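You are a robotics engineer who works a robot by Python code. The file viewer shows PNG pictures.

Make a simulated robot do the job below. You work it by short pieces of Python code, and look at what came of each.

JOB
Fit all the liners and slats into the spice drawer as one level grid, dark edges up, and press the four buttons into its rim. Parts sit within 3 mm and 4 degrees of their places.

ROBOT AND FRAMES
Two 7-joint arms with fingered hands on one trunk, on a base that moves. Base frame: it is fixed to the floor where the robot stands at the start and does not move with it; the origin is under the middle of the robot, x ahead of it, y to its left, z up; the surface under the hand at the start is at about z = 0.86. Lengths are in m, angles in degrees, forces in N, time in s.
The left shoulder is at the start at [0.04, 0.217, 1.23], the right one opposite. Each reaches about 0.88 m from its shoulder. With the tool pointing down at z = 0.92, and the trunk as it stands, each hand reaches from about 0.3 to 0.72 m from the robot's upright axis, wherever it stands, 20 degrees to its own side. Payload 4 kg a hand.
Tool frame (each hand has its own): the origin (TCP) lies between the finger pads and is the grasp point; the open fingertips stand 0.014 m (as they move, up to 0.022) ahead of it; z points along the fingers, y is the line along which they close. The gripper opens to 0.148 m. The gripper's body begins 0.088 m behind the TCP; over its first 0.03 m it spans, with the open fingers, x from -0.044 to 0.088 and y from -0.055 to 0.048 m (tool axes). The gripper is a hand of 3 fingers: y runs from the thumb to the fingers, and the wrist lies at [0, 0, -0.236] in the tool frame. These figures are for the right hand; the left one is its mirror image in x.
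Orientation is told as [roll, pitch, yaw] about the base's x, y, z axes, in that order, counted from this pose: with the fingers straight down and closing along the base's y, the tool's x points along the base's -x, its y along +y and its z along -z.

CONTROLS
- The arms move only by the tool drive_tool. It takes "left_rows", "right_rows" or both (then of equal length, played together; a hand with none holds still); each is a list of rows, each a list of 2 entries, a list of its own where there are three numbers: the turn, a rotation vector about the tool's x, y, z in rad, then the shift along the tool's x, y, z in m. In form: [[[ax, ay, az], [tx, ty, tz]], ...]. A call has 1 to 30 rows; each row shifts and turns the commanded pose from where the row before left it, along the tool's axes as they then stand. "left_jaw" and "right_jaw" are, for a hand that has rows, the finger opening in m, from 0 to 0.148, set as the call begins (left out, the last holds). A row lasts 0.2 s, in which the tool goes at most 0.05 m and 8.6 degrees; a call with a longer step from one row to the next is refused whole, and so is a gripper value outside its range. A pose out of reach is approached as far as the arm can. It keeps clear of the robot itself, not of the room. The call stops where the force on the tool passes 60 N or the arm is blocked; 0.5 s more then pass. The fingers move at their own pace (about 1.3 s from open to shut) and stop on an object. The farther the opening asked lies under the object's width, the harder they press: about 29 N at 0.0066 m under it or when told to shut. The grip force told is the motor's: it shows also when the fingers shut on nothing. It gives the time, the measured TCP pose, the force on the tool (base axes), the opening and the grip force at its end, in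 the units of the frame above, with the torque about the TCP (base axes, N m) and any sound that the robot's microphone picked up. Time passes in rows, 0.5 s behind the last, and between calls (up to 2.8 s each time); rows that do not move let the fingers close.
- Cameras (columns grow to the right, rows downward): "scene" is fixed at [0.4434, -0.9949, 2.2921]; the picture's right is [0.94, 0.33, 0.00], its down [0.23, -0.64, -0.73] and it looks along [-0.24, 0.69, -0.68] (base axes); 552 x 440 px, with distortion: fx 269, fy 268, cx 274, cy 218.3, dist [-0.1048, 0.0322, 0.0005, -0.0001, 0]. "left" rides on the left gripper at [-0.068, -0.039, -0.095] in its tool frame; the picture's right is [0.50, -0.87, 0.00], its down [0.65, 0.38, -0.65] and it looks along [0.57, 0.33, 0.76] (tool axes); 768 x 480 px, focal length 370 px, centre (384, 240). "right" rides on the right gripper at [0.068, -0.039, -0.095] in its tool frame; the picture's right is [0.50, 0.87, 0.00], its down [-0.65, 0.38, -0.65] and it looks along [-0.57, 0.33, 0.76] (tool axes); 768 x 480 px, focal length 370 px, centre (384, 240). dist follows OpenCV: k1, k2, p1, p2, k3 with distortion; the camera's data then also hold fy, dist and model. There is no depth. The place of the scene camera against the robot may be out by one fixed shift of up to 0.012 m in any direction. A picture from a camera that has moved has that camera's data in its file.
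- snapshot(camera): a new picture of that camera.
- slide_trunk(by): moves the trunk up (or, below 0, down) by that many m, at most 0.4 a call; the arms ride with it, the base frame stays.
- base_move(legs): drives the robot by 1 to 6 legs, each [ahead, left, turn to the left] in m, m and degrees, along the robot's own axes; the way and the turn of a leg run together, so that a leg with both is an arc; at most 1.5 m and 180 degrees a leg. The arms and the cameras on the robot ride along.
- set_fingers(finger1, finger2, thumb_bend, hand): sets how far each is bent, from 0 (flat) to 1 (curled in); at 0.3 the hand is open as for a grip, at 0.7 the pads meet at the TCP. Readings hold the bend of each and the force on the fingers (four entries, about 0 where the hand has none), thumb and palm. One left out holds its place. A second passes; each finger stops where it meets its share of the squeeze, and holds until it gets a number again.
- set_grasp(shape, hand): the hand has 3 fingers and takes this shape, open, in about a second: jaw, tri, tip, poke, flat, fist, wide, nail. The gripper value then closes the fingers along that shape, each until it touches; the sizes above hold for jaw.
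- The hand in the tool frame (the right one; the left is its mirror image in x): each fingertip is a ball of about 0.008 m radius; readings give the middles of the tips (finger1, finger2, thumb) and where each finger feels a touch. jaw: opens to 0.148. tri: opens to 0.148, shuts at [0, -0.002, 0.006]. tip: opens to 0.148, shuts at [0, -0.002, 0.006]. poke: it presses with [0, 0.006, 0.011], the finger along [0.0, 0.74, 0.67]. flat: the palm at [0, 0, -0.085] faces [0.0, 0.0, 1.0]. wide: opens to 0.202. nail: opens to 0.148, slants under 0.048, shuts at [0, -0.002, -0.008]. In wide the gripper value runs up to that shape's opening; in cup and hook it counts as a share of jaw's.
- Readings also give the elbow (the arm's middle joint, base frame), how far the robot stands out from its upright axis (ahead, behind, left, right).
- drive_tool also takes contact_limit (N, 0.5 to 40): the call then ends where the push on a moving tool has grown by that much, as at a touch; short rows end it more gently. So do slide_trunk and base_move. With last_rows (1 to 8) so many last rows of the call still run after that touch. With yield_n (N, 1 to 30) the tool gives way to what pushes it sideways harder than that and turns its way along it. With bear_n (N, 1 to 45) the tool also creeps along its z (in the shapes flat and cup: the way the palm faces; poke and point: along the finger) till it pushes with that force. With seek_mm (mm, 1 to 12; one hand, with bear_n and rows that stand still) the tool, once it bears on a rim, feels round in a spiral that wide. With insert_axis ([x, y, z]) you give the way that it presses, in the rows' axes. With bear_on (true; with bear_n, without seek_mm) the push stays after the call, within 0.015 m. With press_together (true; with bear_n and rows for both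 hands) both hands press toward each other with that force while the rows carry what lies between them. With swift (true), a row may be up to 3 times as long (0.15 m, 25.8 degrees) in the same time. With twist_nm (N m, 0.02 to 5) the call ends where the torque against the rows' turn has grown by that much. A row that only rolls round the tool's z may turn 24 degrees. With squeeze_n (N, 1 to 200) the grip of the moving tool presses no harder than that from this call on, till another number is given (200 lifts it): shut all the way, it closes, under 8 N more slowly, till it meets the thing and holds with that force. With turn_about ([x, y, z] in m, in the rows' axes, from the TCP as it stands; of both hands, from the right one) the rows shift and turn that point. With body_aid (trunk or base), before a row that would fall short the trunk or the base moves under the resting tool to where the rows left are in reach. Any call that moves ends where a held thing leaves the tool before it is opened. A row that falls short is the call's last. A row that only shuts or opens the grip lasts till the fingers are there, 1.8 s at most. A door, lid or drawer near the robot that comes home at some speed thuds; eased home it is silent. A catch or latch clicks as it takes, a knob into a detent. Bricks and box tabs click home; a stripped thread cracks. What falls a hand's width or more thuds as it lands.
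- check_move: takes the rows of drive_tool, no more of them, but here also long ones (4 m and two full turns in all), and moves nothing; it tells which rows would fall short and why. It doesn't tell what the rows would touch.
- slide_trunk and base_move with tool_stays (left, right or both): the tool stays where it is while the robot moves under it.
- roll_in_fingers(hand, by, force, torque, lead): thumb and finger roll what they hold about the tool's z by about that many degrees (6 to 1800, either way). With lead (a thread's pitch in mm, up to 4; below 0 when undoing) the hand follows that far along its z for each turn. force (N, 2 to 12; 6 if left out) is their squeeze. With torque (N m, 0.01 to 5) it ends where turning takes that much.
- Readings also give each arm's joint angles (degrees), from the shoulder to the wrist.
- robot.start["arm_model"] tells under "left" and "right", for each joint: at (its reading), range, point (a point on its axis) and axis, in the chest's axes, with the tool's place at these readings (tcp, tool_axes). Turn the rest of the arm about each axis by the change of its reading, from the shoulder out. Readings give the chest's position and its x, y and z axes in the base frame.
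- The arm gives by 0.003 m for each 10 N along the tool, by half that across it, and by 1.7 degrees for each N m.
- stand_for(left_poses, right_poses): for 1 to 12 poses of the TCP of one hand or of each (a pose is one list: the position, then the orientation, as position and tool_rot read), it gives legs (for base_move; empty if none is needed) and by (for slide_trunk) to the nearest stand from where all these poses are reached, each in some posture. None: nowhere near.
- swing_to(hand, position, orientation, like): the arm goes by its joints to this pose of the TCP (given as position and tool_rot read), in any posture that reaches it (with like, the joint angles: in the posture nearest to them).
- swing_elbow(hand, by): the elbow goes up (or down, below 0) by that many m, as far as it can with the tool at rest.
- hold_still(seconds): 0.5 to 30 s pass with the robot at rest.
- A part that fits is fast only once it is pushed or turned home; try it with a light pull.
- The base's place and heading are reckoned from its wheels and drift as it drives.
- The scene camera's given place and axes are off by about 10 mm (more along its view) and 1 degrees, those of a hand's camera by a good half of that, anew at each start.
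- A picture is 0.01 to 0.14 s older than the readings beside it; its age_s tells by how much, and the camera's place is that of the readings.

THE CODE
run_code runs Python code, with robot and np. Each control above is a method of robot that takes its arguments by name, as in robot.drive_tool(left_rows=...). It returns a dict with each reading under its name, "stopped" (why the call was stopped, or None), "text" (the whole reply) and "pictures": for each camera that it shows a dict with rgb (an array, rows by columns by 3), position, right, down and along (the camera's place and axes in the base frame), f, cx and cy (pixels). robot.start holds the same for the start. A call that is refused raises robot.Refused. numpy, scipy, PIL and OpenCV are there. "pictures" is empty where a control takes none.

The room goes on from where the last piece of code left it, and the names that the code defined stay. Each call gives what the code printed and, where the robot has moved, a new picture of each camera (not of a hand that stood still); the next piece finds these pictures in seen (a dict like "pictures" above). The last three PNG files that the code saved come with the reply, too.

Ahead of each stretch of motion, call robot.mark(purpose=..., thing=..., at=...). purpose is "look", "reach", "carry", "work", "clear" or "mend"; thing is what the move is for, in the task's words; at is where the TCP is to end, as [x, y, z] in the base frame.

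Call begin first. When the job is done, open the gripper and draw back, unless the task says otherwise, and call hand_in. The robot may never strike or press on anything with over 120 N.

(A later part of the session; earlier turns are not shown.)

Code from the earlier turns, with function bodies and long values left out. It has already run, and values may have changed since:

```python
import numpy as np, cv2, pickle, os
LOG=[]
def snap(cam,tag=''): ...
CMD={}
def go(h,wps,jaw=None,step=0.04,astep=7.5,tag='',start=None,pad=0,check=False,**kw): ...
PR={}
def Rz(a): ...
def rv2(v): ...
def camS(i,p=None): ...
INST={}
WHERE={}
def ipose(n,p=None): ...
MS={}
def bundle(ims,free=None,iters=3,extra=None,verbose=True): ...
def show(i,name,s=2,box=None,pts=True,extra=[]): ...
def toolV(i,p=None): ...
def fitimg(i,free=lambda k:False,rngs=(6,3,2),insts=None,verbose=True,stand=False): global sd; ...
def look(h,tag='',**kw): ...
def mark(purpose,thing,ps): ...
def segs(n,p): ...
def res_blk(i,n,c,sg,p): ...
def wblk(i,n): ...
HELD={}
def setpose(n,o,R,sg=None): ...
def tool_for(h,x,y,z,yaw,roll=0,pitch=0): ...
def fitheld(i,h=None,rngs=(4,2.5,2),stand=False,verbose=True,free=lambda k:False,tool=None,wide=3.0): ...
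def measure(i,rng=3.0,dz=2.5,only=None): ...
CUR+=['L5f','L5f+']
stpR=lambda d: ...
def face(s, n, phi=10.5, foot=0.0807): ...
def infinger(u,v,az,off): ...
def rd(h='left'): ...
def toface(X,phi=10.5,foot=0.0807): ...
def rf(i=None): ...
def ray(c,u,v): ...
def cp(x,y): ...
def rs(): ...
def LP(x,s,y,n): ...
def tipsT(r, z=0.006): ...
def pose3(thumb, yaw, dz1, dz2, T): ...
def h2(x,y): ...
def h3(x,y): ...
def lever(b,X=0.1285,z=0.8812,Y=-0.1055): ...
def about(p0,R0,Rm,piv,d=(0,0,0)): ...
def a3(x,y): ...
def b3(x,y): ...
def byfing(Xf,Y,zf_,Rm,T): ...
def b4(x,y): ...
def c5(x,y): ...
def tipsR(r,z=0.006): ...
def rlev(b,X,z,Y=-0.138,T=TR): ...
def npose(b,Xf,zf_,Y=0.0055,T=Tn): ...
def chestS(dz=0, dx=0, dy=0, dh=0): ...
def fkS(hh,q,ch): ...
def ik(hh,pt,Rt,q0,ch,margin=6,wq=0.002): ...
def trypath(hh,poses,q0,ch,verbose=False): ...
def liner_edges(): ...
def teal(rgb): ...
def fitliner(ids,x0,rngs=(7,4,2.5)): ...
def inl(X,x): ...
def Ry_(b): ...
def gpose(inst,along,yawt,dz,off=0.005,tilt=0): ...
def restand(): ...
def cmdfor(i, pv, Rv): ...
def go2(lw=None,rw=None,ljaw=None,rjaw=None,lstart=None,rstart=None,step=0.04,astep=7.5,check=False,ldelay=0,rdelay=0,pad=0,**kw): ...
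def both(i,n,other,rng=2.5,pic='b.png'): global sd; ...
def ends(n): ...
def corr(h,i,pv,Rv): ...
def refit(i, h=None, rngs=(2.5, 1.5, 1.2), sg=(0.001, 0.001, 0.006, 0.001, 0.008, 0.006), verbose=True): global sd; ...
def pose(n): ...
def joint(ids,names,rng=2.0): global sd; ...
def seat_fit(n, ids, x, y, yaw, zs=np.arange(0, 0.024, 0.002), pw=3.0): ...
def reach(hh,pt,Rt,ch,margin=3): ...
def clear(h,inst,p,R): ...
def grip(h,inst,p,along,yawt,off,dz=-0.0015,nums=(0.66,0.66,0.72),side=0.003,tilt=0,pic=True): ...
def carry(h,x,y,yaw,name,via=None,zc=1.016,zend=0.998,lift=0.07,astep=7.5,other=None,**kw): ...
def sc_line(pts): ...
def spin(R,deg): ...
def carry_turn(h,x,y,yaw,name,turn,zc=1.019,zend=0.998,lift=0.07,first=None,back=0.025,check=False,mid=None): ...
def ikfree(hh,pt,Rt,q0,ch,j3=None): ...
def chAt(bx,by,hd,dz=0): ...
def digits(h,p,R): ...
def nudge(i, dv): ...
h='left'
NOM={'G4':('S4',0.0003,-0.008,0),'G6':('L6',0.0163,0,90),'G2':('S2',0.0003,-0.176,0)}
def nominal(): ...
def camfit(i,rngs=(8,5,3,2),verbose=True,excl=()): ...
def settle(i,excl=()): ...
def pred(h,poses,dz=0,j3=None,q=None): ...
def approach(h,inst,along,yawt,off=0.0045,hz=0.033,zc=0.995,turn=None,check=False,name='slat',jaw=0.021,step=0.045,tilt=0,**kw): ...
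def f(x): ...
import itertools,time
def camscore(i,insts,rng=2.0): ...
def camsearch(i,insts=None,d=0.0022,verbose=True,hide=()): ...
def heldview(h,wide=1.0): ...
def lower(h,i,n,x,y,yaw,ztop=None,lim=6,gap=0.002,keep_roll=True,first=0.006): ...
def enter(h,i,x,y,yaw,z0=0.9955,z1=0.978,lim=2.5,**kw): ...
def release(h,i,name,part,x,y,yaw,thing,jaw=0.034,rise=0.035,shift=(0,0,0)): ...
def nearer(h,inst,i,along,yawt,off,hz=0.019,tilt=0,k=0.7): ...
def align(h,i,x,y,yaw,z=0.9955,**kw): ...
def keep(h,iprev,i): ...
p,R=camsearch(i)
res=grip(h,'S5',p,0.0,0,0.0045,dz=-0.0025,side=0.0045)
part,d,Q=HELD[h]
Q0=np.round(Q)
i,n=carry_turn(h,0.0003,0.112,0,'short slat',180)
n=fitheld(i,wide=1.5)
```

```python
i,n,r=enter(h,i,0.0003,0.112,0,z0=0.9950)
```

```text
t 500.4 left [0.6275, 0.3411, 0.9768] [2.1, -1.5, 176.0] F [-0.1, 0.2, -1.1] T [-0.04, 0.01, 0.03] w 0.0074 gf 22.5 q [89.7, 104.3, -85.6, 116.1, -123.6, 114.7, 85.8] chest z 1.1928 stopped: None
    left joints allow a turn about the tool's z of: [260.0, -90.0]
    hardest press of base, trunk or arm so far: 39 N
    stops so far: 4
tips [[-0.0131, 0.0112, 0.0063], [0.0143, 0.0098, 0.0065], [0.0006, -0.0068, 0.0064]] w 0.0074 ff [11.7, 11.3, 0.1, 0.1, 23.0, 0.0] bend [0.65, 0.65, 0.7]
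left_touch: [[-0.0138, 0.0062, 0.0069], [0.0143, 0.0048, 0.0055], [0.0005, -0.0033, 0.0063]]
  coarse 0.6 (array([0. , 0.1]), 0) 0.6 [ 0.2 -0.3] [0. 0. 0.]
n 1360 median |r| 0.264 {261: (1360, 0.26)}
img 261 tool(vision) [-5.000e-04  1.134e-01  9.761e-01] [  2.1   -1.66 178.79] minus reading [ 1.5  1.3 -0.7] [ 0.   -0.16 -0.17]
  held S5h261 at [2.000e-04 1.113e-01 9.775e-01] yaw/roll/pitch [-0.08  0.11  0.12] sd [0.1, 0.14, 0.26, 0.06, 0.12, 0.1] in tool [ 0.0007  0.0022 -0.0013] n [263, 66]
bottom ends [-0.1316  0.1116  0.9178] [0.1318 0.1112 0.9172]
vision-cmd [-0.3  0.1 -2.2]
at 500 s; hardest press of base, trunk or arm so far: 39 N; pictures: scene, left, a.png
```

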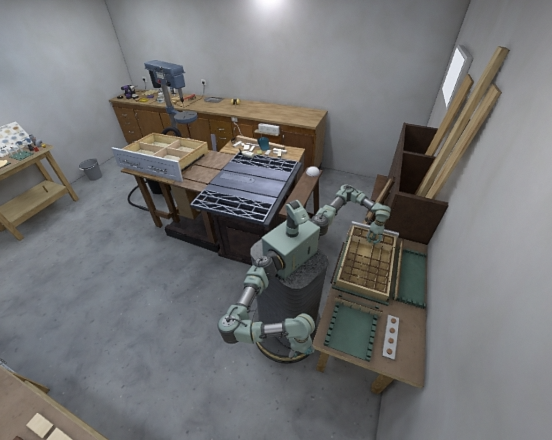

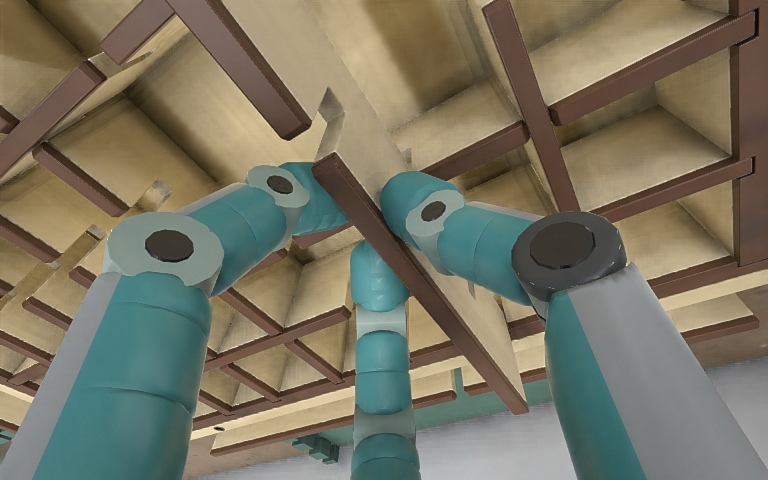

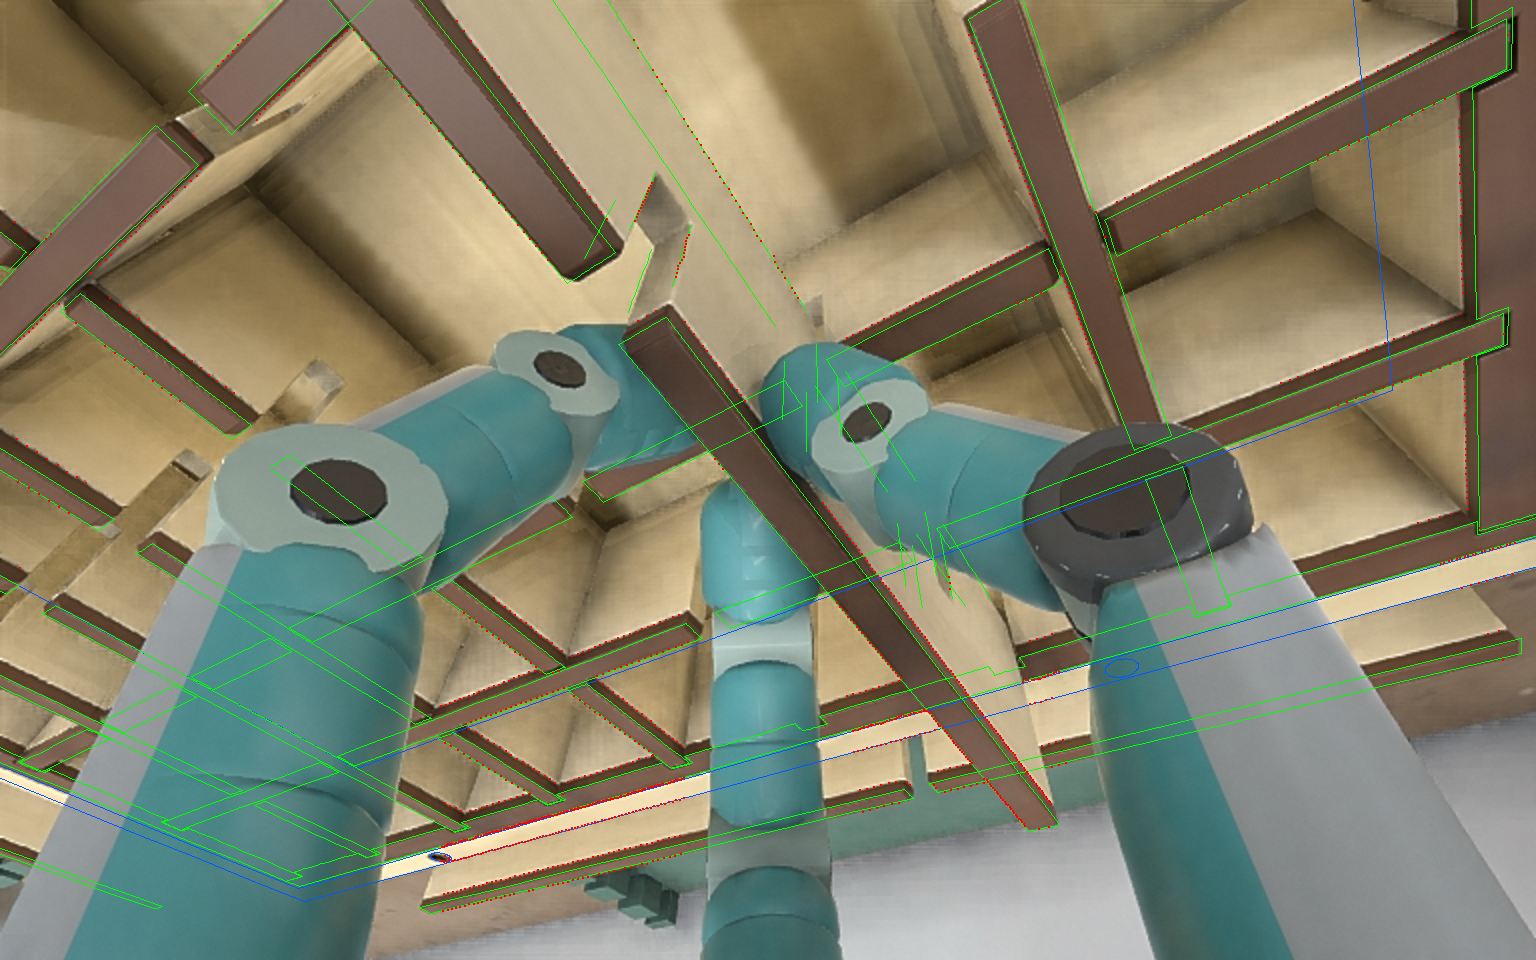

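```python
i,n,r=lower(h,i,n,0.0004,0.1117,0,lim=9)
```

```text
ztop 0.9498
t 502.9 left [0.6273, 0.3438, 0.9502] [2.0, -1.5, 175.9] F [0.6, -1.3, -0.8] T [-0.01, -0.02, -0.02] w 0.0073 gf 23.5 q [89.0, 104.6, -90.3, 116.1, -122.2, 107.7, 88.8] chest z 1.1928 stopped: None
    left joints allow a turn about the tool's z of: [260.0, -90.0]
    hardest press of base, trunk or arm so far: 39 N
    stops so far: 4
tips [[-0.0131, 0.0112, 0.0063], [0.0143, 0.0098, 0.0065], [0.0006, -0.0068, 0.0064]] w 0.0073 ff [12.1, 11.8, 0.1, 0.0, 22.6, 0.0] bend [0.65, 0.65, 0.7]
left_touch: [[-0.0129, 0.0063, 0.0069], [0.0142, 0.0052, 0.0062], [0.0, -0.0029, 0.0058]]
  coarse 0.59 (array([-0.5,  0.6]), 0) 0.6 [ 0.2 -0.3] [0.0004 0.001  0.    ]
n 1316 median |r| 0.191 {262: (1316, 0.19)}
img 262 tool(vision) [-0.0012  0.1147  0.9509] [  2.03  -1.74 178.96] minus reading [ 1.1 -0.1  0.7] [ 0.03 -0.24  0.1 ]
  held S5h262 at [0.     0.1123 0.9517] yaw/roll/pitch [-0.34 -0.74  0.95] sd [0.1, 0.17, 0.34, 0.11, 0.12, 0.22] in tool [ 0.0012  0.0024 -0.0007] n [250, 72]
bottom ends [-0.1327  0.1124  0.8938] [0.1307 0.1108 0.8895]
vision-cmd [-1.2  0.9  0.3]
at 503 s; hardest press of base, trunk or arm so far: 39 N; pictures: scene, left, a.png
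```

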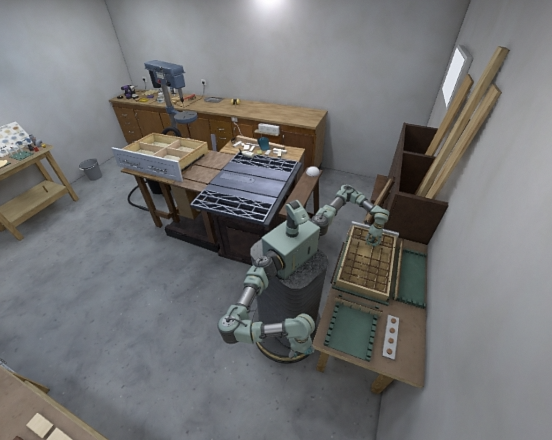

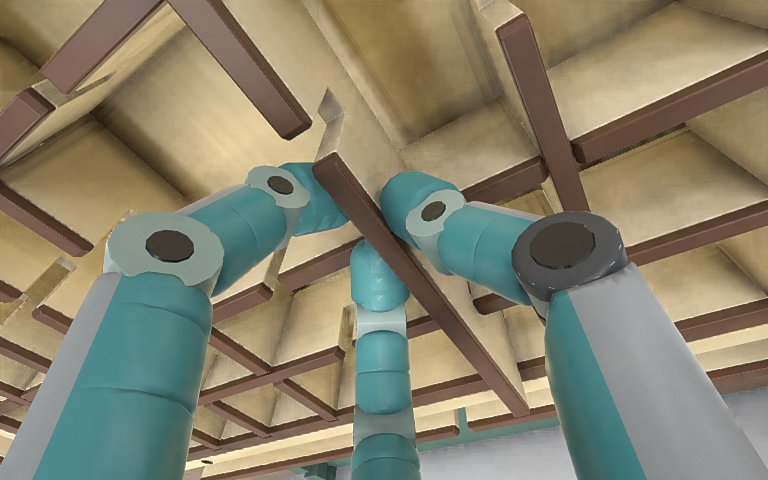

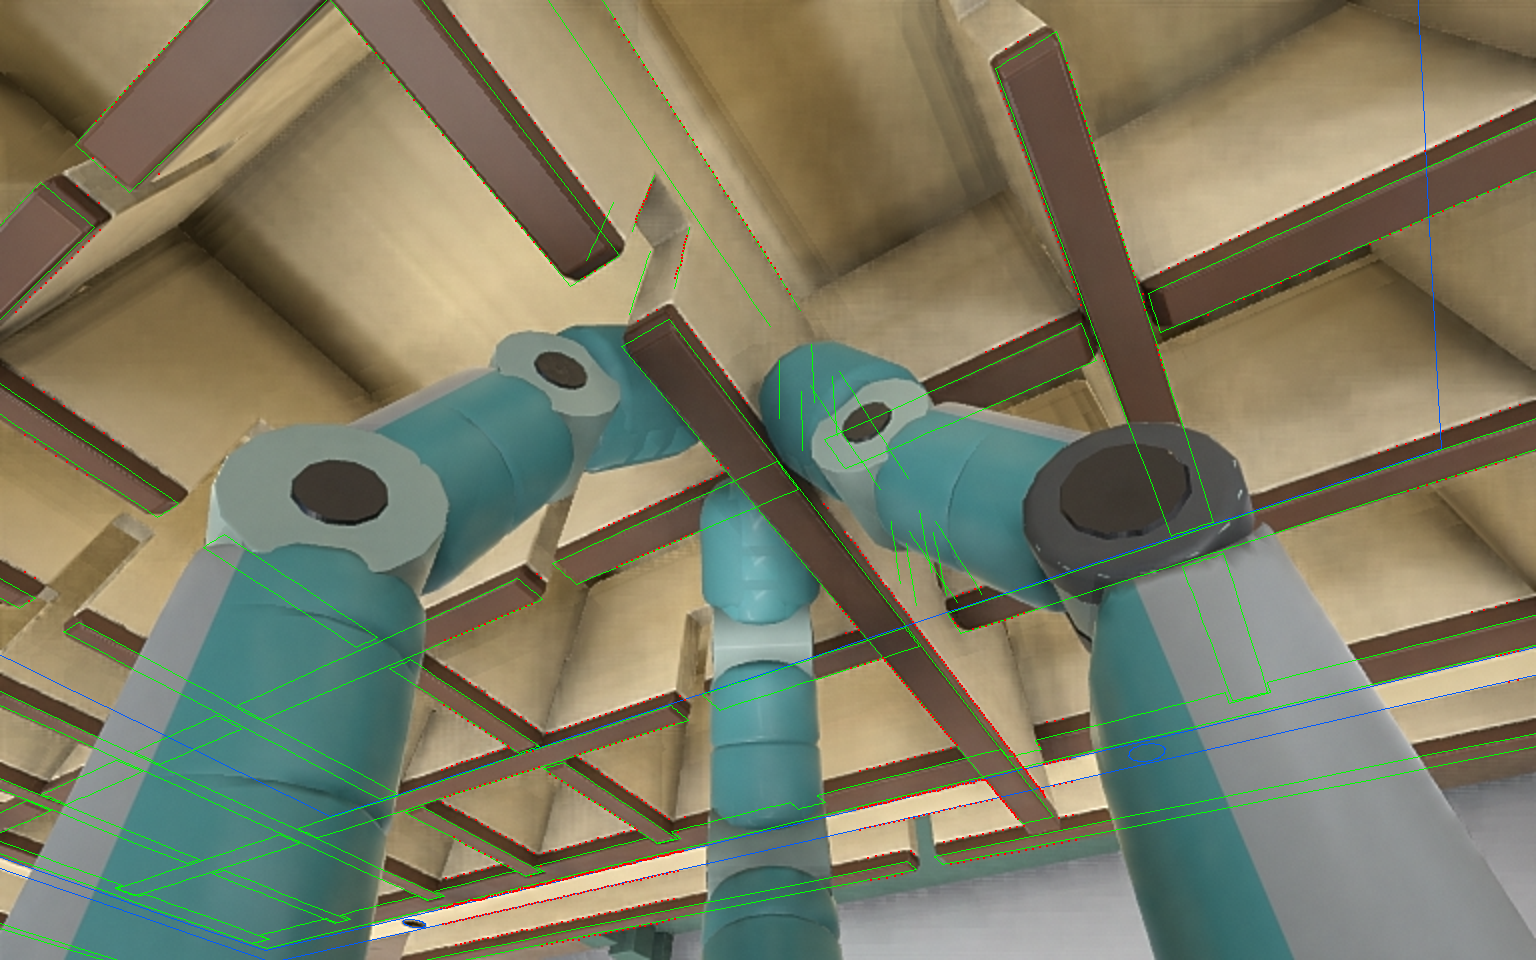

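```python
i=release(h,i,'G5','S5',0.0003,0.112,0,'short slat'); NOM['G5']=('S5',0.0003,0.1117,0); nominal(); show(i,'a.png',2)
```

```text
t 505.5 left [0.6288, 0.3415, 0.9833] [2.0, -1.5, 175.9] F [-0.2, -0.1, 0.2] T [-0.01, -0.01, -0.03] w 0.0344 gf 0.0 q [90.1, 104.2, -84.2, 115.9, -124.2, 117.1, 84.5] chest z 1.1892 stopped: None
    left joints allow a turn about the tool's z of: [260.0, -90.0]
    hardest press of base, trunk or arm so far: 39 N
    stops so far: 4
[]
scores [1470, 1467, 1467, 1416, 1415, 1415, 1392, 1278, 1150, 1052]
n 1285 median |r| 0.298 {263: (1285, 0.3)}
img 263 tool(vision) [-2.000e-04  1.140e-01  9.831e-01] [  2.1   -1.68 178.82] minus reading [ 0.5  1.4 -0.2] [ 0.1  -0.18 -0.04]
G5 [3.000e-04 1.119e-01 9.297e-01] yaw/roll/pitch [-0.16  0.04  0.33]
  end heights over flush mm [-0.7 -2.2] coarse 0.0 0.0
at 506 s; hardest press of base, trunk or arm so far: 39 N; pictures: scene, left, a.png
```

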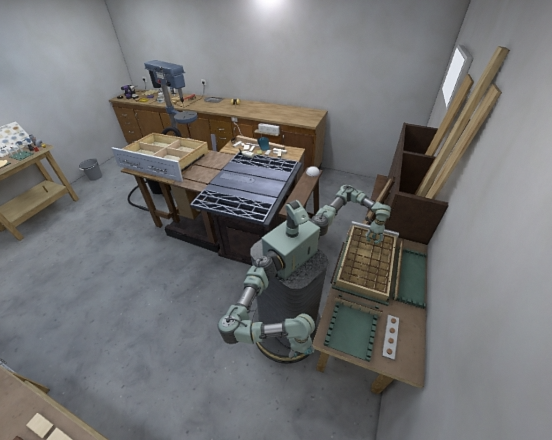

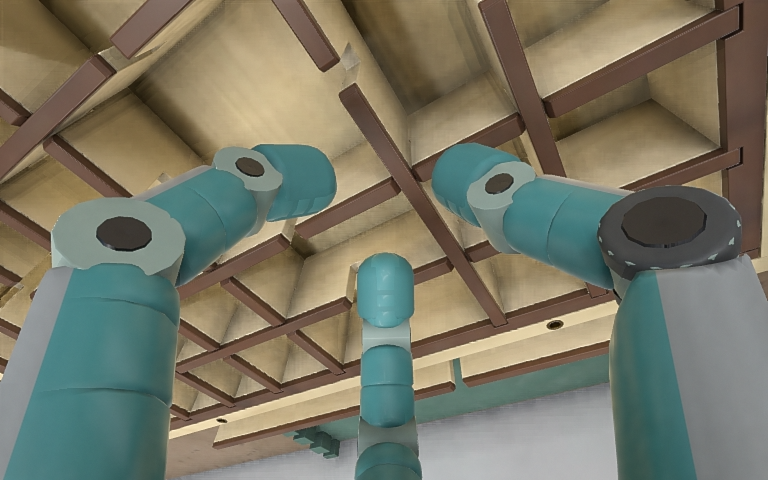

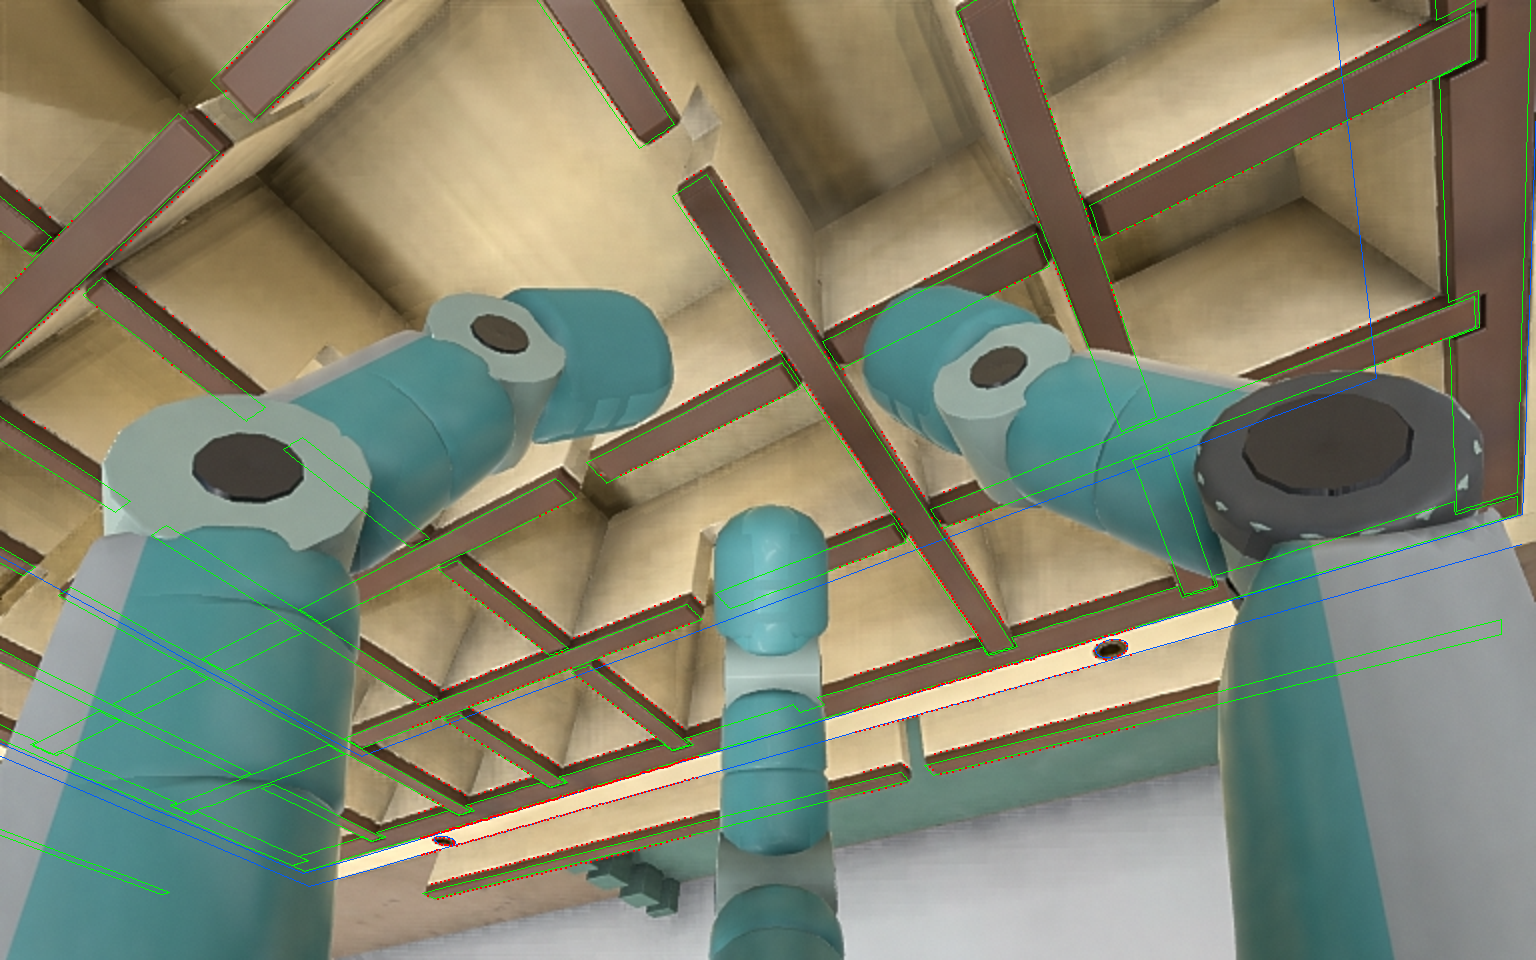

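```python
CMD[h]=(toolV(i)[0],CMD[h][1])
r=approach(h,'L1',0,90,name='long slat',jaw=0.022)
i,p,R=look(h,rngs=(10,6,3,2)); p,R=camsearch(i); p,R=fitimg(i,free=lambda k:k.startswith('L1.'),rngs=(3,2)); pose('L1'); clear(h,'L1',p,R); show(i,'a.png',2); print('vision-cmd',np.round((p-CMD[h][0])*1e3,1))
```

```text
t 509.0 left [0.8151, 0.2268, 0.9618] [0.0, 0.6, 87.2] F [0.3, 0.3, 0.3] T [-0.01, -0.01, 0.01] w 0.0217 gf 0.1 q [83.4, 69.8, -79.9, 82.2, -130.0, 114.0, -2.6] chest z 1.1959 stopped: None
    left joints allow a turn about the tool's z of: [170.0, -190.0]
    hardest press of base, trunk or arm so far: 39 N
    stops so far: 4
n 1006 median |r| 0.527 {264: (1006, 0.52)}
img 264 tool(vision) [0.1914 0.0074 0.9609] [-6.00e-02  5.80e-01  9.04e+01] minus reading [ 0.1 -0.3 -0.9] [-0.06 -0.02  0.24]
scores [888, 887, 884, 881, 877, 875, 875, 836, 835, 832]
n 1037 median |r| 0.527 {264: (1037, 0.53)}
img 264 tool(vision) [0.1914 0.0073 0.9606] [-4.000e-02  6.300e-01  9.038e+01] minus reading [ 0.1 -0.4 -1.2] [-0.04  0.03  0.22]
n 1095 median |r| 0.243 {264: (1095, 0.24)}
img 264 tool(vision) [0.1924 0.0075 0.9612] [-3.000e-02  5.400e-01  9.025e+01] minus reading [ 1.1 -0.1 -0.6] [-0.03 -0.06  0.09]
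L1 [0.2002 0.0087 0.925 ] yaw/roll/pitch [9.006e+01 0.000e+00 1.000e-02]
  tip along 13.6  gap 5.4  height 30.9
  tip along -18.0  gap 5.3  height 30.7
  tip along -0.6  gap -0.1  height 29.8
vision-cmd [-2.2 -1.1  3.2]
at 509 s; hardest press of base, trunk or arm so far: 39 N; pictures: scene, left, a.png
```

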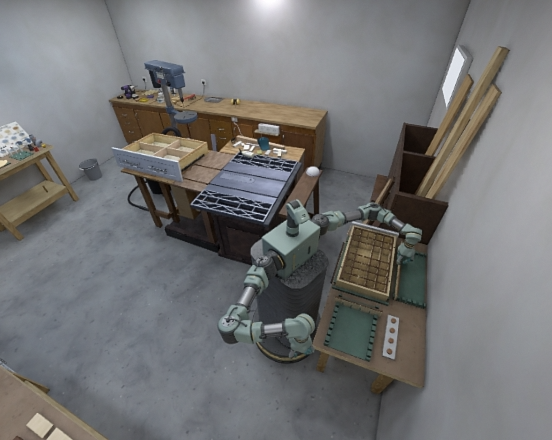

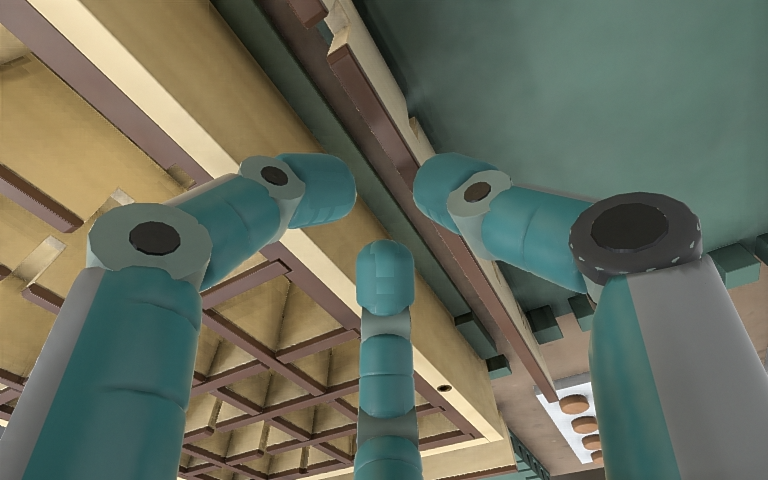

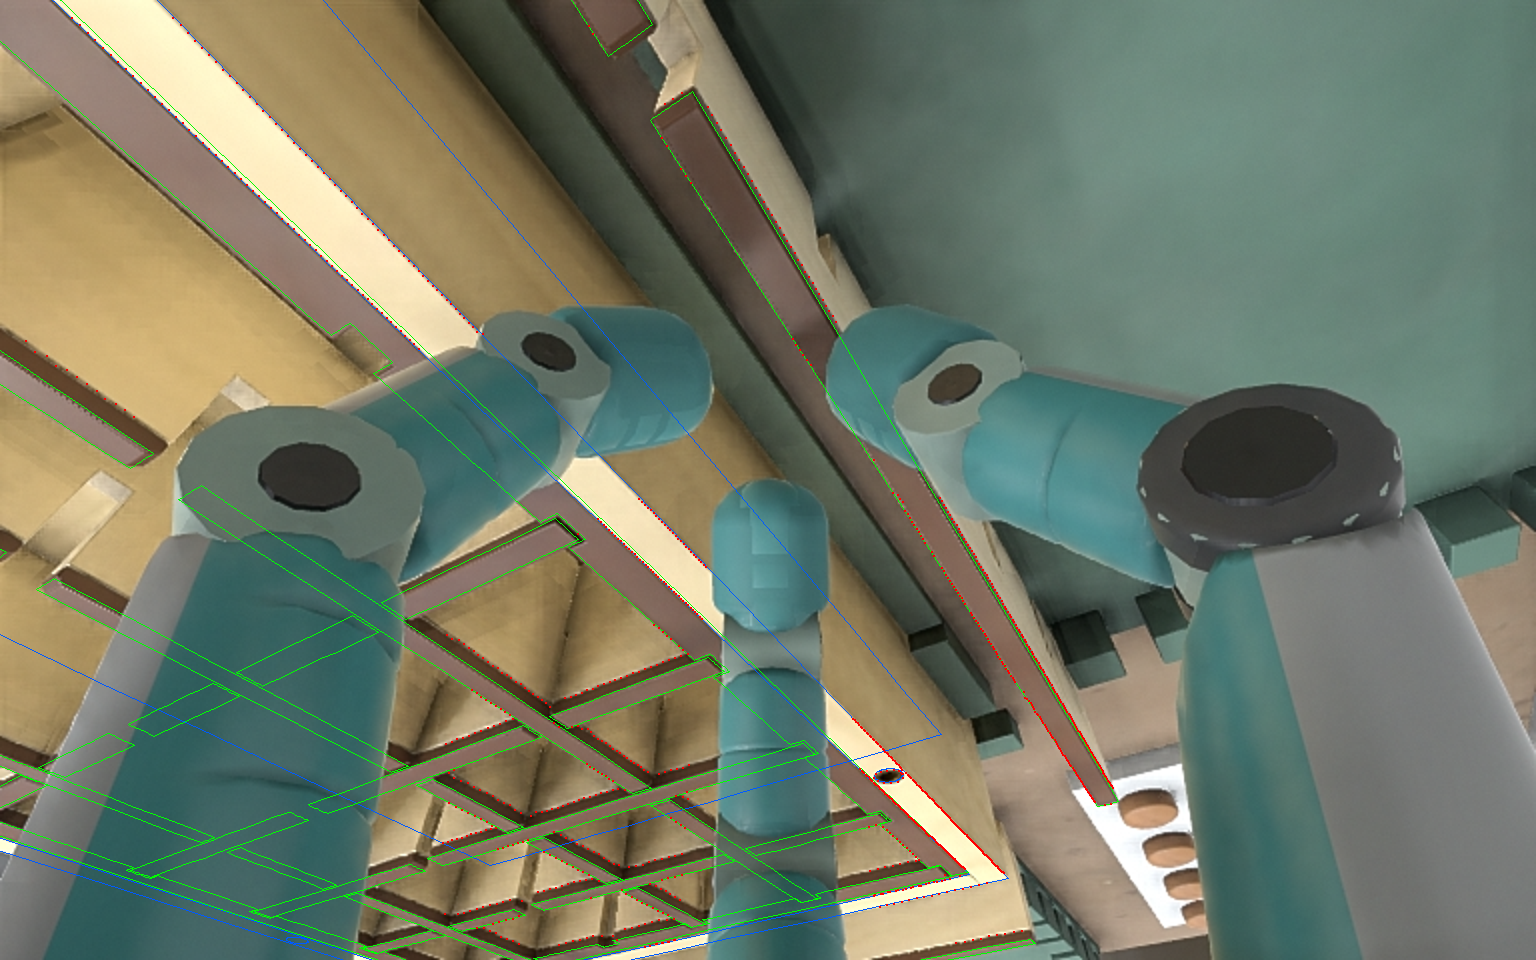

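```python
res=grip(h,'L1',p,0.0,90,0.0046,dz=-0.004,side=0.005); print(res)
if res: i,n=res
```

```text
t 511.7 left [0.8239, 0.2279, 0.9221] [-0.1, 0.6, 87.3] F [-1.0, 0.2, -0.1] T [0.01, -0.03, -0.02] w 0.0214 gf 0.1 q [77.9, 68.3, -79.0, 78.9, -128.1, 107.3, -1.0] chest z 1.1959 stopped: None
    left joints allow a turn about the tool's z of: [170.0, -190.0]
    hardest press of base, trunk or arm so far: 39 N
    stops so far: 4
tips [[-0.0164, 0.0097, 0.0068], [0.0167, 0.0094, 0.0057], [-0.0006, -0.0196, 0.0064]] w 0.0214 ff [0.4, 0.2, 0.1, 0.1, 0.0, 0.1] bend [0.64, 0.64, 0.64]
left_touch: [[-0.0159, 0.0031, 0.0063], -, -]
t 512.9 left [0.8243, 0.2278, 0.9216] [-0.1, 0.7, 87.3] F [0.7, 0.0, -0.3] T [-0.09, 0.03, 0.05] w 0.0078 gf 22.3 q [77.9, 68.4, -78.9, 78.9, -128.0, 107.1, -0.9] chest z 1.1959 stopped: None
    hardest press of base, trunk or arm so far: 39 N
    stops so far: 4
   tips [[-0.014, 0.0109, 0.0052], [0.0132, 0.0126, 0.0064], [-0.0001, -0.0058, 0.0053]] ff [10.7, 11.4, 0.1, 0.1, 21.9, 0.0] bend [0.65, 0.65, 0.7] [[-0.0136, 0.0061, 0.0049], [0.0134, 0.0051, 0.0051], [-0.0001, -0.0029, 0.0041]]
  coarse 0.61 (array([-0.75, -1.5 ]), -0.0005) 0.63 [0.2 0.6] [ 0.0004 -0.001  -0.001 ]
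n 751 median |r| 0.412 {265: (751, 0.41)}
img 265 tool(vision) [0.2012 0.0079 0.9206] [ 0.15  0.67 90.35] minus reading [ 0.8 -1.2 -1. ] [ 0.25 -0.03  0.09]
  held L1h265 at [0.1963 0.0076 0.9206] yaw/roll/pitch [87.69 -2.11 -4.17] sd [0.28, 0.29, 0.36, 0.09, 0.16, 0.14] in tool [0.0003 0.0049 0.    ] n [344, 65]
(265, 'L1h265')
at 513 s; hardest press of base, trunk or arm so far: 39 N; pictures: scene, left, a.png
```

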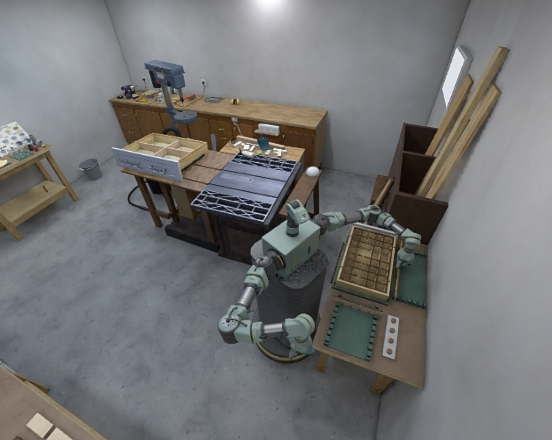

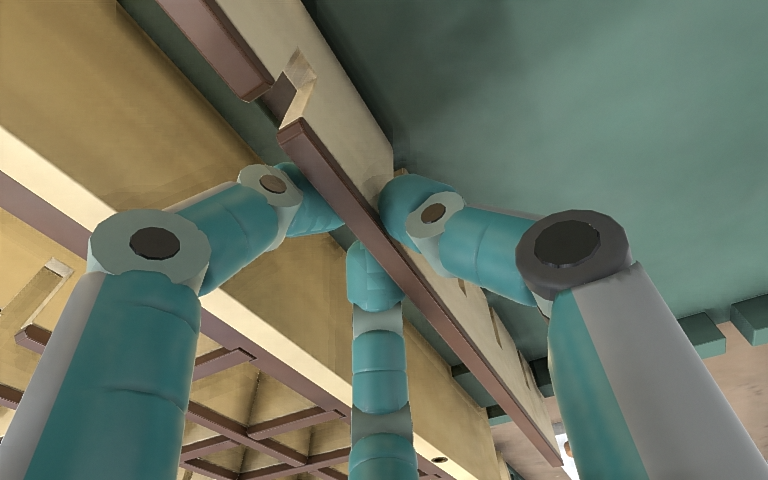

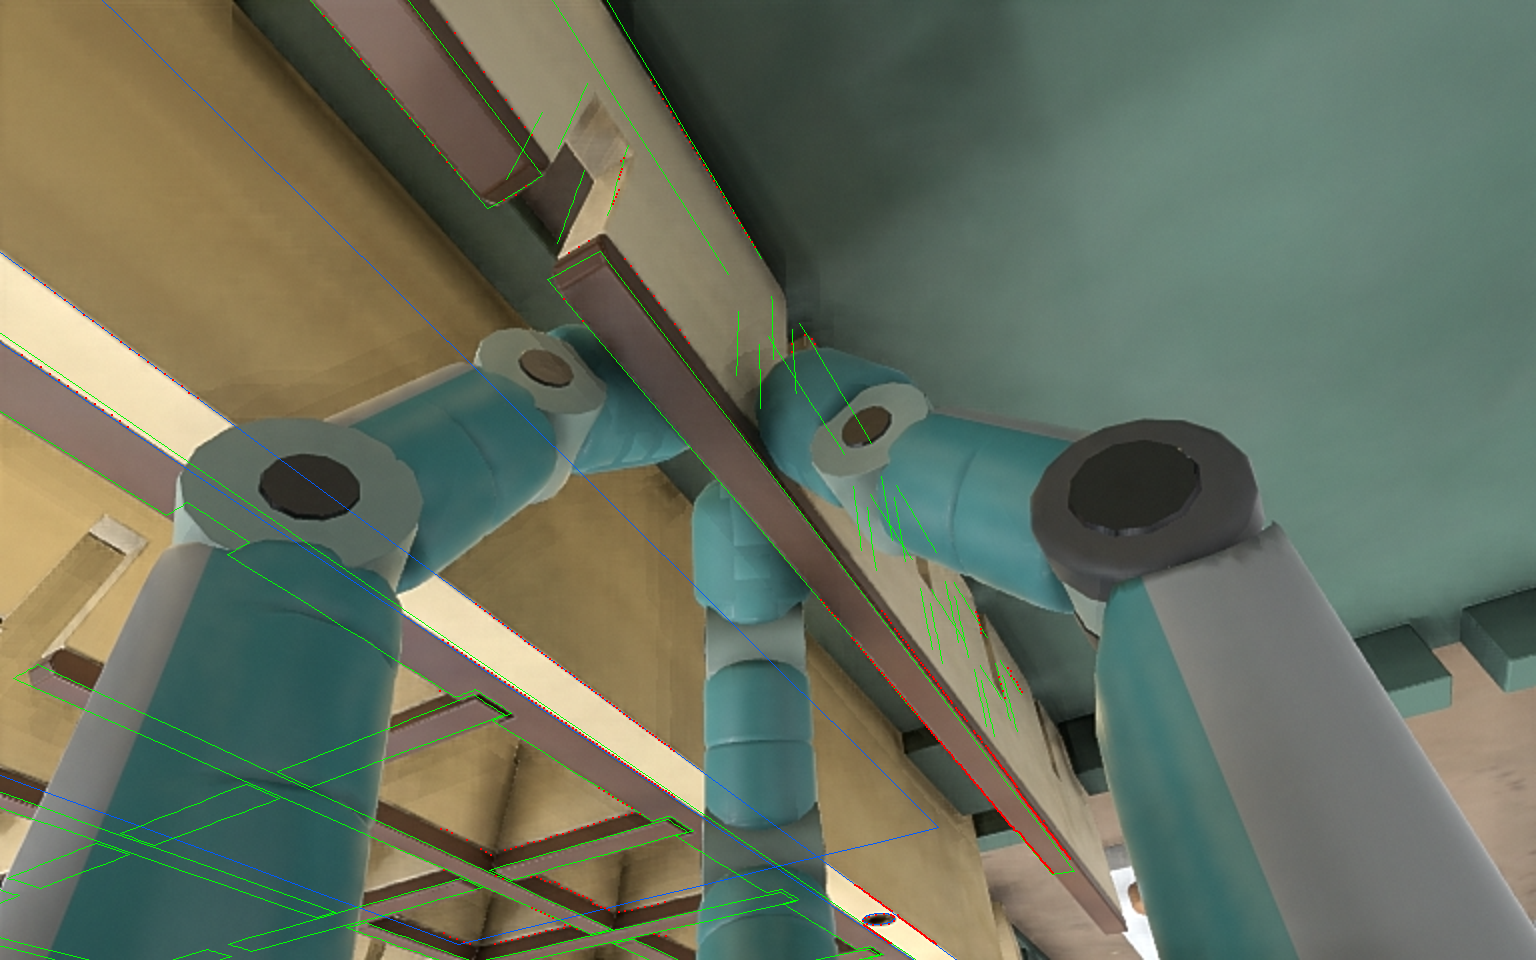

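```python
camsearch(i); p,R=toolV(i)
best=[]
for v in np.arange(-0.005,0.0011,0.001):
    o=np.array([0.2002+v,0.0087,0.9249]); Q=Rz(np.radians(90.06))@rv2([v/0.06,0,0])
    HELD[h]=('L1',R.T@(o-p),R.T@Q); n=refit(i,verbose=False); 
    sc=sum((wblk(i,q)*np.exp(-res_blk(i,q,camS(i),segs(q,PR),PR)**2/2)).sum() for q in (n,n+'+') if q in MS[i] and len(MS[i][q]))
    best.append((sc,v,HELD[h])); print(round(v,3),round(sc),np.round(ipose(n)[0],4),np.round(np.degrees([PR[n+'.yaw'],PR[n+'.roll'],PR[n+'.pitch']]),2))
HELD[h]=max(best,key=lambda t:t[0])[2]; n=refit(i); show(i,'a.png',2)
```

```text
scores [269, 263, 262, 261, 261, 261, 261, 260, 238, 221]
n 345 median |r| 0.279 {265: (345, 0.28)}
img 265 tool(vision) [0.2012 0.0079 0.9206] [ 0.15  0.67 90.35] minus reading [ 0.8 -1.2 -1. ] [ 0.25 -0.03  0.09]
-0.005 135 [0.1963 0.0083 0.9251] [ 8.997e+01 -4.530e+00  6.000e-02]
-0.004 181 [0.197  0.0081 0.9245] [89.96 -3.36  0.7 ]
-0.003 179 [0.1974 0.0085 0.9259] [90.02 -2.63  0.22]
-0.002 328 [0.1988 0.0084 0.9252] [89.93 -1.13 -0.1 ]
-0.001 325 [0.1987 0.0083 0.9249] [89.96 -1.14  0.  ]
0.0 268 [0.199  0.0084 0.9249] [89.93 -0.89  0.1 ]
0.001 95 [0.2012 0.0085 0.9259] [90.05  1.1   0.36]
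n 636 median |r| 0.201 {265: (636, 0.2)}
img 265 tool(vision) [0.2012 0.0079 0.9206] [ 0.16  0.67 90.34] minus reading [ 0.8 -1.2 -1. ] [ 0.26 -0.03  0.09]
  held L1h265 at [0.1988 0.0084 0.9253] yaw/roll/pitch [89.92 -1.08 -0.12] in tool [-0.0004  0.0024 -0.0047] n [207, 115]
at 513 s; hardest press of base, trunk or arm so far: 39 N; pictures: a.png
```

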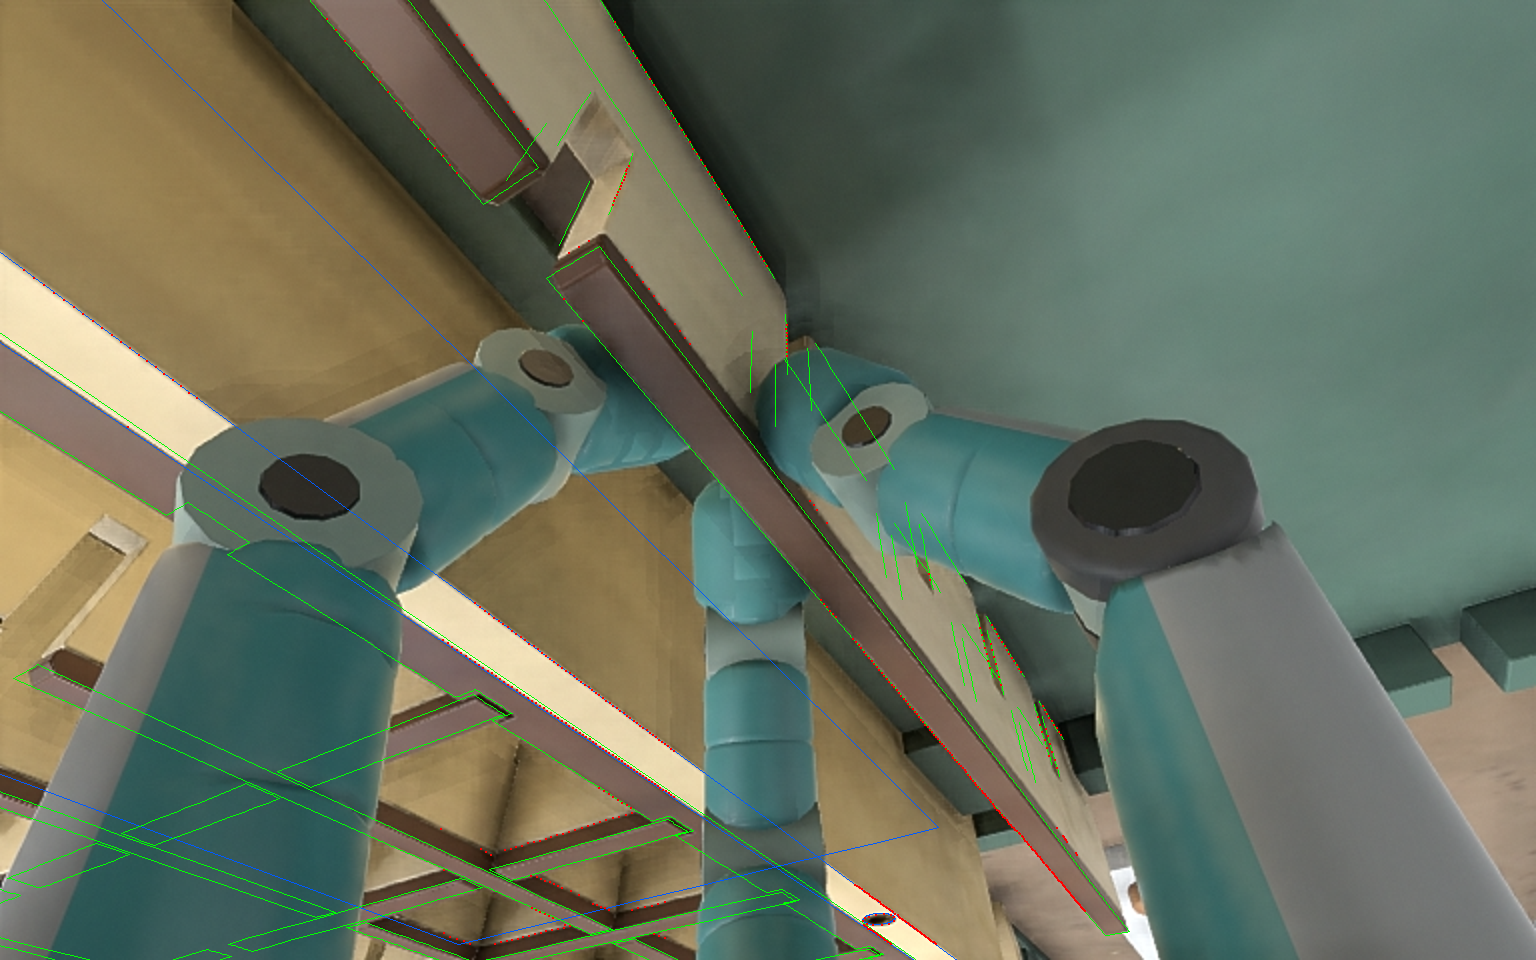

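```python
def pscore(i,n):
    return sum((wblk(i,q)*np.exp(-res_blk(i,q,camS(i),segs(q,PR),PR)**2/2/0.8**2)).sum() for q in (n,n+'+') if q in MS[i] and len(MS[i][q]))
def heldsearch(i,h=None,vs=(-0.003,-0.0015,0,0.0015),rolls=(-3,0,3),pitches=(-1.2,0,1.2),yaws=(-0.6,0,0.6),top=6):
    h=h or LOG[i]['cam']; part,d,Q=HELD[h]; n=f'{part}h{i}'; INST[n]=part; p,R=toolV(i)
    sg=(.001,.001,.008,.001,.02,.008); rr=np.radians; out=[]
    WHERE[i]=CUR+[n,n+'+']
    for v,ro,pi,ya in itertools.product(vs,rolls,pitches,yaws):
        setpose(n,p+R@(d+[0,v,0]),R@Q@rv2([rr(ro),rr(pi),rr(ya)]),sg); MS[i]=measure(i,2.5,only=[n,n+'+'])
        out.append((pscore(i,n),v,ro,pi,ya))
    out.sort(key=lambda t:-t[0]); res=[]
    for s,v,ro,pi,ya in out[:top]:
        setpose(n,p+R@(d+[0,v,0]),R@Q@rv2([rr(ro),rr(pi),rr(ya)]),sg)
        for rng in (3,2,1.5):
            MS[i]=measure(i,rng,only=[n,n+'+']); bundle([i],free=lambda k:k.startswith(n+'.'),iters=3,verbose=False)
        MS[i]=measure(i,2,only=[n,n+'+']); res.append((pscore(i,n),)+tuple(ipose(n)[:2]))
    res.sort(key=lambda t:-t[0]); print('  part scores',[round(r_[0]) for r_ in res])
    _,o,Q2=res[0]; HELD[h]=(part,R.T@(o-p),R.T@Q2)
    n=refit(i,rngs=(1.5,1.2)); ends(n); return n
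def heldview(h,wide=1.0,**kw):
    e=snap(h); i=e['id']; camsearch(i,verbose=False); n=heldsearch(i,**kw); show(i,'a.png',2); print('vision-cmd',np.round((toolV(i)[0]-CMD[h][0])*1e3,1)); return i,n
def carry(h,x,y,yaw,name,via=None,zc=1.016,zend=0.998,lift=0.07,astep=7.5,**kw):
    p0,R0=CMD[h]
    pv,Rv=tool_for(h,x,y,zend,yaw)
    mark('carry',name,pv-[0,0,0.055])
    u=pv-p0; u[2]=0; u/=np.linalg.norm(u)
    wps=[(p0+[0,0,0.008],R0,0.008),(p0+[0,0,lift],R0,0.021)]
    q=p0+u*0.02; q[2]=zc; wps.append((q,R0,0.03))
    q=pv-u*0.03; q[2]=pv[2]+zc-zend-0.002
    wps+=[(q,Rv,0.042),(pv-u*0.006+[0,0,0.008],Rv,0.03),(pv,Rv,0.012)]
    r=go(h,wps,start=(p0,R0),astep=astep,**kw); rd(h)
    return heldview(h)
CMD[h]=(toolV(i)[0],CMD[h][1]@np.eye(3))
t=time.time(); i,n=carry(h,-0.034,0.0,90,'long slat',zend=0.999); print(time.time()-t)
```

```text
t 516.6 left [0.5916, 0.2316, 0.995] [1.0, 1.4, 87.6] F [0.3, 0.3, -1.2] T [0.0, 0.0, 0.02] w 0.0077 gf 22.8 q [85.2, 95.3, -77.3, 133.8, -121.5, 116.0, 23.6] chest z 1.1961 stopped: None
    left joints allow a turn about the tool's z of: [190.0, -150.0]
    hardest press of base, trunk or arm so far: 39 N
    stops so far: 4
tips [[-0.014, 0.0109, 0.0052], [0.0125, 0.0113, 0.0059], [0.0, -0.0065, 0.005]] w 0.0077 ff [10.8, 12.0, 0.0, 0.1, 22.7, 0.0] bend [0.65, 0.65, 0.7]
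left_touch: [[-0.0136, 0.0055, 0.0053], [0.0134, 0.0064, 0.0061], [0.0003, -0.0013, 0.005]]
  part scores [357, 353, 288, 284, 250, 211]
n 1311 median |r| 0.291 {266: (1311, 0.29)}
img 266 tool(vision) [-0.0303  0.0022  0.9956] [ 0.88  1.24 90.56] minus reading [1.9 1.3 0.6] [-0.12 -0.16 -0.  ]
  held L1h266 at [-0.0323  0.0024  1.0001] yaw/roll/pitch [88.87 -0.85 -1.52] in tool [-0.0001  0.0021 -0.0045] n [320, 87]
bottom ends [-0.0359 -0.227   0.934 ] [-0.0269  0.2349  0.9462]
vision-cmd [1.4 2.6 1.3]
27.00606656074524
at 517 s; hardest press of base, trunk or arm so far: 39 N; pictures: scene, left, a.png
```

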